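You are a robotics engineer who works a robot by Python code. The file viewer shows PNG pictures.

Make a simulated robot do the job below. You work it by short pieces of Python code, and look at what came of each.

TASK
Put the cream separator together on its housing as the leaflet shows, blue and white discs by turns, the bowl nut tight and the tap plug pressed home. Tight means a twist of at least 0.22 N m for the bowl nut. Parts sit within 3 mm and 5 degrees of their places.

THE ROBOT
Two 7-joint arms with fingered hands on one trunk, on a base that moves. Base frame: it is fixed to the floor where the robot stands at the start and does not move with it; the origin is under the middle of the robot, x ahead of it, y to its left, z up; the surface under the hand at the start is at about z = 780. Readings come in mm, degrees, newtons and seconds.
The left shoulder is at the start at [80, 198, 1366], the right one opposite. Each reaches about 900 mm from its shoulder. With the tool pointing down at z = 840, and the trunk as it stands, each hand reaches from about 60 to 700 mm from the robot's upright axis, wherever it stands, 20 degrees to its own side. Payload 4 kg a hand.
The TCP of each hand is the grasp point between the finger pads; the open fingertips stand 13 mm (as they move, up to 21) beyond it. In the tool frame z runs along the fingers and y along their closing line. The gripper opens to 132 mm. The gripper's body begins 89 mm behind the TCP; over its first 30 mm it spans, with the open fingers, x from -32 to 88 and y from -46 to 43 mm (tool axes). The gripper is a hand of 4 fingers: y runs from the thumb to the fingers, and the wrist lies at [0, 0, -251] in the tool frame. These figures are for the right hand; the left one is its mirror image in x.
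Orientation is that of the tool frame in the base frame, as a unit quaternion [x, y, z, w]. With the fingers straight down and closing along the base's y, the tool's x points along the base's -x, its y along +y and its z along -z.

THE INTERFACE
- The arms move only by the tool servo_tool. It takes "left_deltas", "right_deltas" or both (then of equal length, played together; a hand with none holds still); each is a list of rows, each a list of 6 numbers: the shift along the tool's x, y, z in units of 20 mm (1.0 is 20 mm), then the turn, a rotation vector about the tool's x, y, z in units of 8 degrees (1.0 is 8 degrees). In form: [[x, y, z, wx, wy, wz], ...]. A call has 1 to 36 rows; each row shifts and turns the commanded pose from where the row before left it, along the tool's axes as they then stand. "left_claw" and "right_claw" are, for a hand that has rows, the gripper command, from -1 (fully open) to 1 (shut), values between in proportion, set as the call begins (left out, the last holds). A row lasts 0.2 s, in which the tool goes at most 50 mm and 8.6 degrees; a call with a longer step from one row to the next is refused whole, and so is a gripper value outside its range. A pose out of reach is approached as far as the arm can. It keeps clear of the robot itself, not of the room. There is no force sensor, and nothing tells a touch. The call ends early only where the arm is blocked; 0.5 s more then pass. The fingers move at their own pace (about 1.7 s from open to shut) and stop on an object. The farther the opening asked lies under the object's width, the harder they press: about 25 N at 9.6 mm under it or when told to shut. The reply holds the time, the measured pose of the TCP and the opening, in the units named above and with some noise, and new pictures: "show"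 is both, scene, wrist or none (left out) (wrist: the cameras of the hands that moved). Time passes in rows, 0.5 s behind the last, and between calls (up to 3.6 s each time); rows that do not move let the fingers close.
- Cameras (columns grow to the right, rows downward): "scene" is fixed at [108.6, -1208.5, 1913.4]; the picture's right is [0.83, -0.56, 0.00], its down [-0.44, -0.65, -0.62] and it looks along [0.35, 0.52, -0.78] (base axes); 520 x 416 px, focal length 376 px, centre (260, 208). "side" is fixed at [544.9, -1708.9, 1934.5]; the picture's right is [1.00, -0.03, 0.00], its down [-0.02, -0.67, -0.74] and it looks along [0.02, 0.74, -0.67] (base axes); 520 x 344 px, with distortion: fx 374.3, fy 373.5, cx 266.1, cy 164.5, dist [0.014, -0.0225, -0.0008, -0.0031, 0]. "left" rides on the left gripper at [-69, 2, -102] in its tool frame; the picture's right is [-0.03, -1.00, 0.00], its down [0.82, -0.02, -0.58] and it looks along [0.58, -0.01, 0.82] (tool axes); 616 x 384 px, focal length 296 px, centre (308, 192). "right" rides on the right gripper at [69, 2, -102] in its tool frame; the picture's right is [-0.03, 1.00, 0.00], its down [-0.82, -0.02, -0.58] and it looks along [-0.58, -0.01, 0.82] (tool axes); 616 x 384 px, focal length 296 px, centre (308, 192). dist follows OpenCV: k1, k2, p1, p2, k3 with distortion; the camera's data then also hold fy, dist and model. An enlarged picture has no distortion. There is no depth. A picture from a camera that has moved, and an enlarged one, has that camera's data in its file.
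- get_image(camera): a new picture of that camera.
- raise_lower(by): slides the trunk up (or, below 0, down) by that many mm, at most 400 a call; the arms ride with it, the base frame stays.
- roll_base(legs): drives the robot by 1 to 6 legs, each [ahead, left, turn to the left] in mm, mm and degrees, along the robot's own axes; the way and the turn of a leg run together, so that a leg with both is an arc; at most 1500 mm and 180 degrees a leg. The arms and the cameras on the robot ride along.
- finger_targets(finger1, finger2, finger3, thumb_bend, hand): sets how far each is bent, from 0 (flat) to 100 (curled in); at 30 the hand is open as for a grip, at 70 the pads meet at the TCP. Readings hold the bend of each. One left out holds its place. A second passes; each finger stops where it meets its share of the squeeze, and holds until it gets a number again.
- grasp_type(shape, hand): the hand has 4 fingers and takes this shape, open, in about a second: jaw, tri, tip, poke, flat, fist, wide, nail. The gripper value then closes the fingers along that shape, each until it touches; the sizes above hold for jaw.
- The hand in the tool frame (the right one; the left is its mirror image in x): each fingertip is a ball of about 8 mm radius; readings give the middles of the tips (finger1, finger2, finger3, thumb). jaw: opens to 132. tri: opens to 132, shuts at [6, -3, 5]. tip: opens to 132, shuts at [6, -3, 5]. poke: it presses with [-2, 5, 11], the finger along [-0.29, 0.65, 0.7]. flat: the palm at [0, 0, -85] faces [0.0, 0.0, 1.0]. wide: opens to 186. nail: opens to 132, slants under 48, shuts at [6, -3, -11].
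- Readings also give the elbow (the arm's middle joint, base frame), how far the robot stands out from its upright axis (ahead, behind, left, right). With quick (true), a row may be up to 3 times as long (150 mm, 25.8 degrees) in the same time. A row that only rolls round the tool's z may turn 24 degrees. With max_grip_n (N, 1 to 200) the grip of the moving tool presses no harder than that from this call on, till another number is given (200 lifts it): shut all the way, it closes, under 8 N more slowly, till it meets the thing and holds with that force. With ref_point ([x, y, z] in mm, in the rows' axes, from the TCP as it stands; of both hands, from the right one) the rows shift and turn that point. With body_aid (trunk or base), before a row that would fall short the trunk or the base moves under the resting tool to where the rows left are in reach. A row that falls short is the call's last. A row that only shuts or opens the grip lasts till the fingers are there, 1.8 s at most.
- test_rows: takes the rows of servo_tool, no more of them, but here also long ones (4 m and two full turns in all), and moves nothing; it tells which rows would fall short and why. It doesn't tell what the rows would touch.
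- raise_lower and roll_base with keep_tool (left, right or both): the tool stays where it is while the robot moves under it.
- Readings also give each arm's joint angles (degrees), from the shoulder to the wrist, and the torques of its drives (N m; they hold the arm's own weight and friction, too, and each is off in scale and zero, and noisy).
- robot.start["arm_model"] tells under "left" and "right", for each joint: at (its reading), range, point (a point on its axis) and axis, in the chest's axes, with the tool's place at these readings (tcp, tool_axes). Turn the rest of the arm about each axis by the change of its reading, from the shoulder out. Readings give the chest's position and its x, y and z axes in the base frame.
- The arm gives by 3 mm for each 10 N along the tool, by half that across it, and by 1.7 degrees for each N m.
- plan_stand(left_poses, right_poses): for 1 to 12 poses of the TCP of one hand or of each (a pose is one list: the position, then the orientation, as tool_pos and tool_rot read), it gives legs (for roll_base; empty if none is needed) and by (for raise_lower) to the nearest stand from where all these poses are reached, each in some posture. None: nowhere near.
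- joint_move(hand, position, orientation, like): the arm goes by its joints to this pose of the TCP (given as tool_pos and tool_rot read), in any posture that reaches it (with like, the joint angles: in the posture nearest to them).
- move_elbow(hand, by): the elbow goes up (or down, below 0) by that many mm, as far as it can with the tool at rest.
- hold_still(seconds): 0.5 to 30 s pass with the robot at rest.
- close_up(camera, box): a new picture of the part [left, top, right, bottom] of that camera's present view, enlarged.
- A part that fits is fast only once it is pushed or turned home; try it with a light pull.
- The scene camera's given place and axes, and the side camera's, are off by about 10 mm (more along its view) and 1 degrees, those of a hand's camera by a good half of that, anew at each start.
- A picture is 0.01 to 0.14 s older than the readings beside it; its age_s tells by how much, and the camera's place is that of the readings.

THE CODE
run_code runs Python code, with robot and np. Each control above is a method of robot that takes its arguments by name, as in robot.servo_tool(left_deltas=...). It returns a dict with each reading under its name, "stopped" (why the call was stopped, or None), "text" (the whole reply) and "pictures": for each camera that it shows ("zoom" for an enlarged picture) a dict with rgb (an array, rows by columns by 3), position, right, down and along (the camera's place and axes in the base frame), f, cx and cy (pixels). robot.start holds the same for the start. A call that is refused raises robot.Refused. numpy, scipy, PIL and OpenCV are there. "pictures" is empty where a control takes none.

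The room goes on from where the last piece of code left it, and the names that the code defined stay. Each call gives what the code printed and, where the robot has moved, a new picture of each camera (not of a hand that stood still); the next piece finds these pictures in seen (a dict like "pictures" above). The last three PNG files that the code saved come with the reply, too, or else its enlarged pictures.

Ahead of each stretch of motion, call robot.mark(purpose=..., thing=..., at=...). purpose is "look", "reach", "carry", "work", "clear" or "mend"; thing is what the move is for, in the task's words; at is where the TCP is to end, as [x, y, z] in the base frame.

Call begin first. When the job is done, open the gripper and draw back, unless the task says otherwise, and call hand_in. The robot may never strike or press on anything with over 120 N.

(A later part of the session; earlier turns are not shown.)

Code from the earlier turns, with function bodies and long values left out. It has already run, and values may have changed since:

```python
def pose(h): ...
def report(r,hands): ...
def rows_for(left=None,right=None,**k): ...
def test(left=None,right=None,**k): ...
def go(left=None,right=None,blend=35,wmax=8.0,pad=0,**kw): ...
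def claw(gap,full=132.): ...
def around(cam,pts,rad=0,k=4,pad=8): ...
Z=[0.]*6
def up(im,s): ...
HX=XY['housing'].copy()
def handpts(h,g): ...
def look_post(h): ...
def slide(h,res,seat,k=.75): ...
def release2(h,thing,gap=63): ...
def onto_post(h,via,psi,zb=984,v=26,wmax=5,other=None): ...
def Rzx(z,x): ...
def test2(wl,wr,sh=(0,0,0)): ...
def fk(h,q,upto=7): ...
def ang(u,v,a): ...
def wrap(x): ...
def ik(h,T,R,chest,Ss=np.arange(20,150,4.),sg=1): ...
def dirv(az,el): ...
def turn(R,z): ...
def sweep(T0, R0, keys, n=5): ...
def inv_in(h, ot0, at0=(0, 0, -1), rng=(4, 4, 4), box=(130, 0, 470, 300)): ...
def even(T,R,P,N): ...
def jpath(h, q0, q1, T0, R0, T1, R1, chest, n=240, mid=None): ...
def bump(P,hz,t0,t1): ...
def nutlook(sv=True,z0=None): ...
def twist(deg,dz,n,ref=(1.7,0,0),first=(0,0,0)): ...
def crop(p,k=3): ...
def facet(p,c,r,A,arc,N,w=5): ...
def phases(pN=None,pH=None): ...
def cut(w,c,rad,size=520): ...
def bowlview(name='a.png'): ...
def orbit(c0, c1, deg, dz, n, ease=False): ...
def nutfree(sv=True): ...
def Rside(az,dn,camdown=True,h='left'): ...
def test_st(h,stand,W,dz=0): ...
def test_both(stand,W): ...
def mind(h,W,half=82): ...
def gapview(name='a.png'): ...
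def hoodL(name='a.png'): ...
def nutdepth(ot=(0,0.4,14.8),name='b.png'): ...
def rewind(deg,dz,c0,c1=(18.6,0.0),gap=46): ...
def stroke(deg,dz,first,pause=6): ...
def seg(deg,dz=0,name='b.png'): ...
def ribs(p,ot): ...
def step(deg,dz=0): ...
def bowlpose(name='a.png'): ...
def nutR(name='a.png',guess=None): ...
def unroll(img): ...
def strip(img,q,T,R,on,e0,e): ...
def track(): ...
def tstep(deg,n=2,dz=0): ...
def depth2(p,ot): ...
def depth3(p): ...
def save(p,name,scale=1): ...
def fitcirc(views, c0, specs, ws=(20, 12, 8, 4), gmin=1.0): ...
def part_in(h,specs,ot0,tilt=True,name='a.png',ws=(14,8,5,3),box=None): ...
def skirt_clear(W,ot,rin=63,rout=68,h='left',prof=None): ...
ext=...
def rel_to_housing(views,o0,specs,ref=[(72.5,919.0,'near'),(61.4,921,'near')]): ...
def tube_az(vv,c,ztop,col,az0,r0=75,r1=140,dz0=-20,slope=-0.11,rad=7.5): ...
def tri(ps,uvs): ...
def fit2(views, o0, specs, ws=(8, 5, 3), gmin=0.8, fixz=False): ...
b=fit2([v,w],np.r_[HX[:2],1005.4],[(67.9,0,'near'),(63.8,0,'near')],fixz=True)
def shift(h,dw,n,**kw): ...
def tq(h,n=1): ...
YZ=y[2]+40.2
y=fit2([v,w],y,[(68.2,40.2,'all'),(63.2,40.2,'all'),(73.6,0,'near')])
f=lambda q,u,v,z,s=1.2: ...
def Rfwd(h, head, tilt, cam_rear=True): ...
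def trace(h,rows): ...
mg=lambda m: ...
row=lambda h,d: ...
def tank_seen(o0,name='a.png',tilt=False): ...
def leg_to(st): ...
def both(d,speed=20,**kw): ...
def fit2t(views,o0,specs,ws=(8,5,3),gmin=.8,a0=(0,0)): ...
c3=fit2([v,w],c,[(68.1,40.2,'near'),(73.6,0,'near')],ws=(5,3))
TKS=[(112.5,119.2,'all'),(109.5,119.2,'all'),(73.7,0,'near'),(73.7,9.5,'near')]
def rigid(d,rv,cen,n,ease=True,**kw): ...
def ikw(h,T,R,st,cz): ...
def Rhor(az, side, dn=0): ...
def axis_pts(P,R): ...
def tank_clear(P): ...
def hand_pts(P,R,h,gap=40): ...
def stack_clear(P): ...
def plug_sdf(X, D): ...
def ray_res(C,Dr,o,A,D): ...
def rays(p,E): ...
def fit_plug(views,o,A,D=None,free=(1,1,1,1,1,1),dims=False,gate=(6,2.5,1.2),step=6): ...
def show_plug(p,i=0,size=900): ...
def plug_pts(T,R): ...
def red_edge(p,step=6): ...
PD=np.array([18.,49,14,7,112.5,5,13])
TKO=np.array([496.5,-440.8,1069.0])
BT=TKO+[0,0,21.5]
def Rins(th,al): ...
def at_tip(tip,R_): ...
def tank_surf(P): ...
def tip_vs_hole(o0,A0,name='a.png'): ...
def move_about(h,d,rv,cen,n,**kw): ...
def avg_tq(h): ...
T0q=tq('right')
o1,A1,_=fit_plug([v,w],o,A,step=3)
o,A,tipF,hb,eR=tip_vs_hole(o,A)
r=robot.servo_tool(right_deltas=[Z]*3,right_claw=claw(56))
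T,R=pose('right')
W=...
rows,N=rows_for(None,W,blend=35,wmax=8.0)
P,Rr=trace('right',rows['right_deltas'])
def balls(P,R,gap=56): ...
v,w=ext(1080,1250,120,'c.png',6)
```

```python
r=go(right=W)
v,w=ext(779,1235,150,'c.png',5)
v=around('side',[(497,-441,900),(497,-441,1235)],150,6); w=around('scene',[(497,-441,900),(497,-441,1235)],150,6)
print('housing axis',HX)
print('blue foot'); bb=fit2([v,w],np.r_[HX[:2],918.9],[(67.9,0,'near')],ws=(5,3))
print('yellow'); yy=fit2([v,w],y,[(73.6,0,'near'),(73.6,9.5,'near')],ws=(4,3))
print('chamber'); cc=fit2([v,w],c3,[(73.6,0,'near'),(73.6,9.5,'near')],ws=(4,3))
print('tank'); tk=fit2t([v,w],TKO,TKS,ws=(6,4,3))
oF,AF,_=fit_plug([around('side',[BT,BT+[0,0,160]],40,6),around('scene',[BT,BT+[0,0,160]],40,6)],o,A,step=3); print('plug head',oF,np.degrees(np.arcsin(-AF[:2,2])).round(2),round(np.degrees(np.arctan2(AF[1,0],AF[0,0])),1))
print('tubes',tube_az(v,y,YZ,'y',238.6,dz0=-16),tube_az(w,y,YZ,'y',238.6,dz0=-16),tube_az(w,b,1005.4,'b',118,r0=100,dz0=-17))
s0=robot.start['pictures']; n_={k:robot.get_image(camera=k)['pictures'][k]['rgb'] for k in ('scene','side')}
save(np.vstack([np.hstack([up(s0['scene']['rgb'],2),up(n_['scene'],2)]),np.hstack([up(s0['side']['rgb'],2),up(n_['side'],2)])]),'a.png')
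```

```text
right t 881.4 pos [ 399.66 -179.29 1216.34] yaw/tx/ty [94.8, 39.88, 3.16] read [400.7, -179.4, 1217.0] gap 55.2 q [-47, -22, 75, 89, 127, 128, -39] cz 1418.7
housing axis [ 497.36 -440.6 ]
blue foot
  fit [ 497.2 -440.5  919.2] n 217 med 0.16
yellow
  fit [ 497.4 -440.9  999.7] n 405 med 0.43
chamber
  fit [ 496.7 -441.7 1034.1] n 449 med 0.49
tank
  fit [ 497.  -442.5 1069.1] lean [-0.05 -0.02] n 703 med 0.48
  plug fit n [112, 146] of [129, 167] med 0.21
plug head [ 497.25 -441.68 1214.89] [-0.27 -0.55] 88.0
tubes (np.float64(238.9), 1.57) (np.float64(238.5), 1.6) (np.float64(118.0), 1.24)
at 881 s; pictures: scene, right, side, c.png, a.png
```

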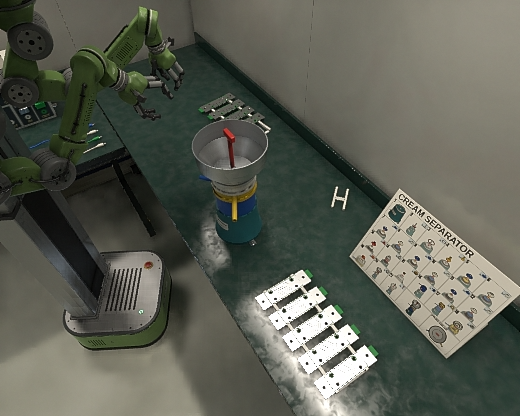

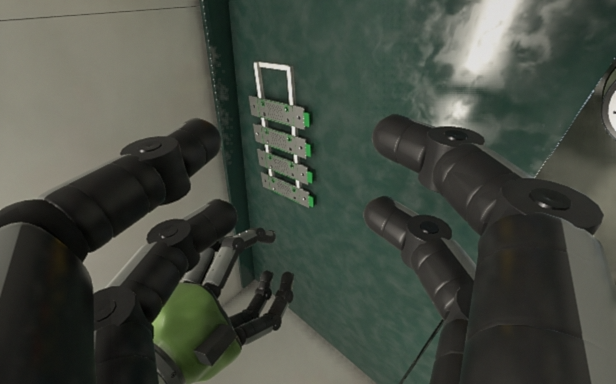

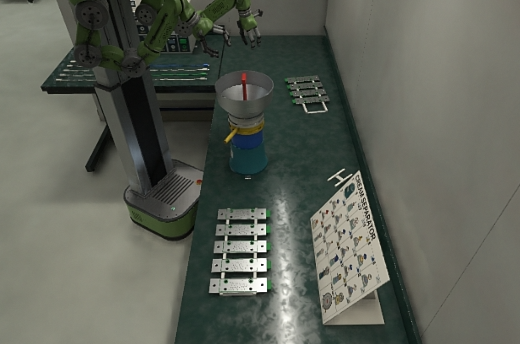

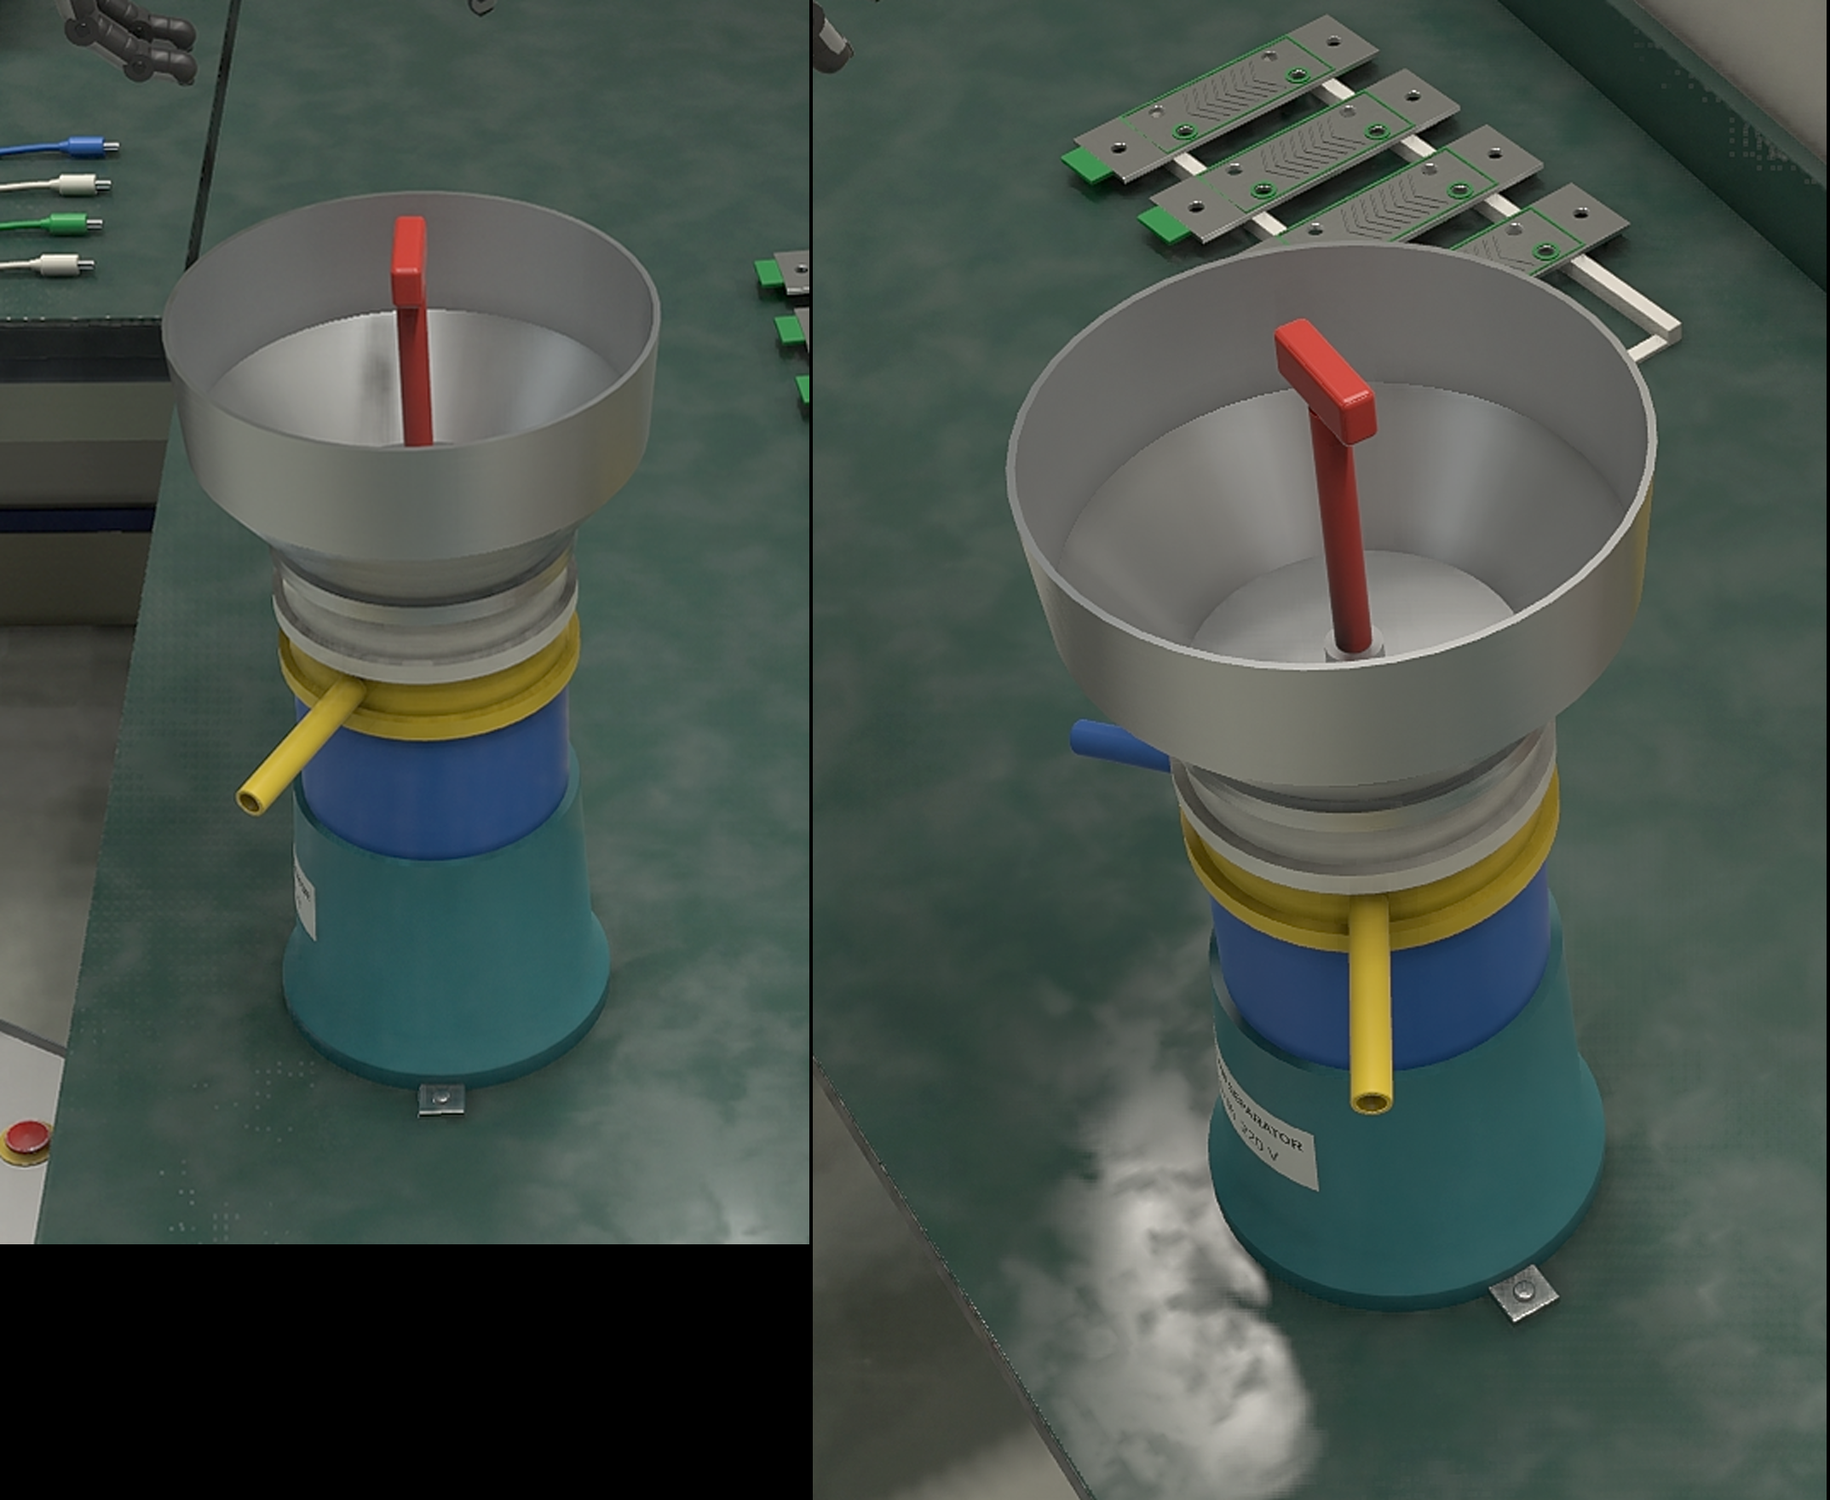

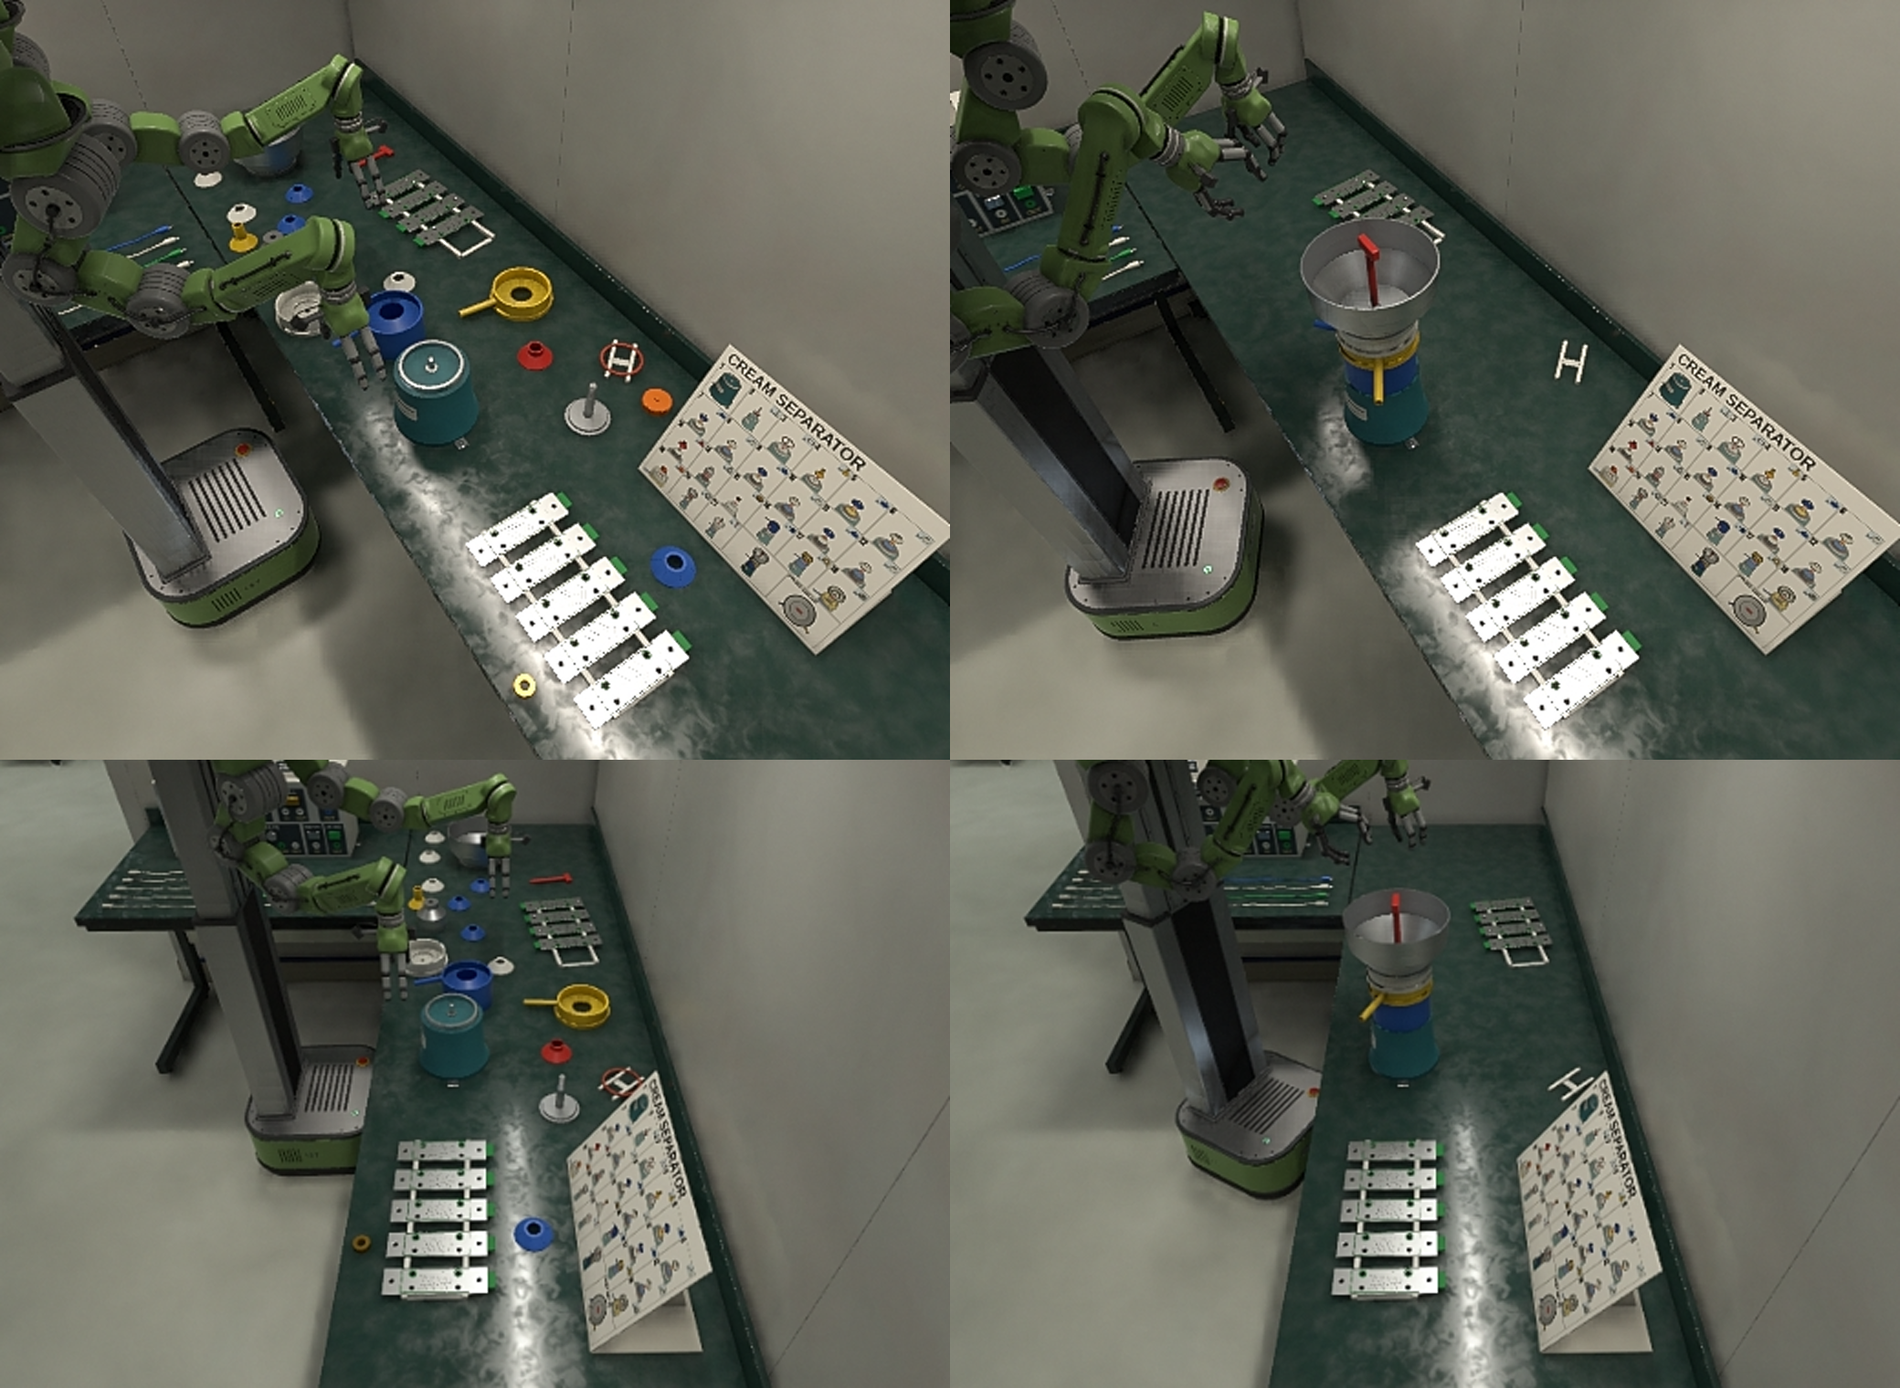

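Request:
hand_in()

```text
Handed in.
```

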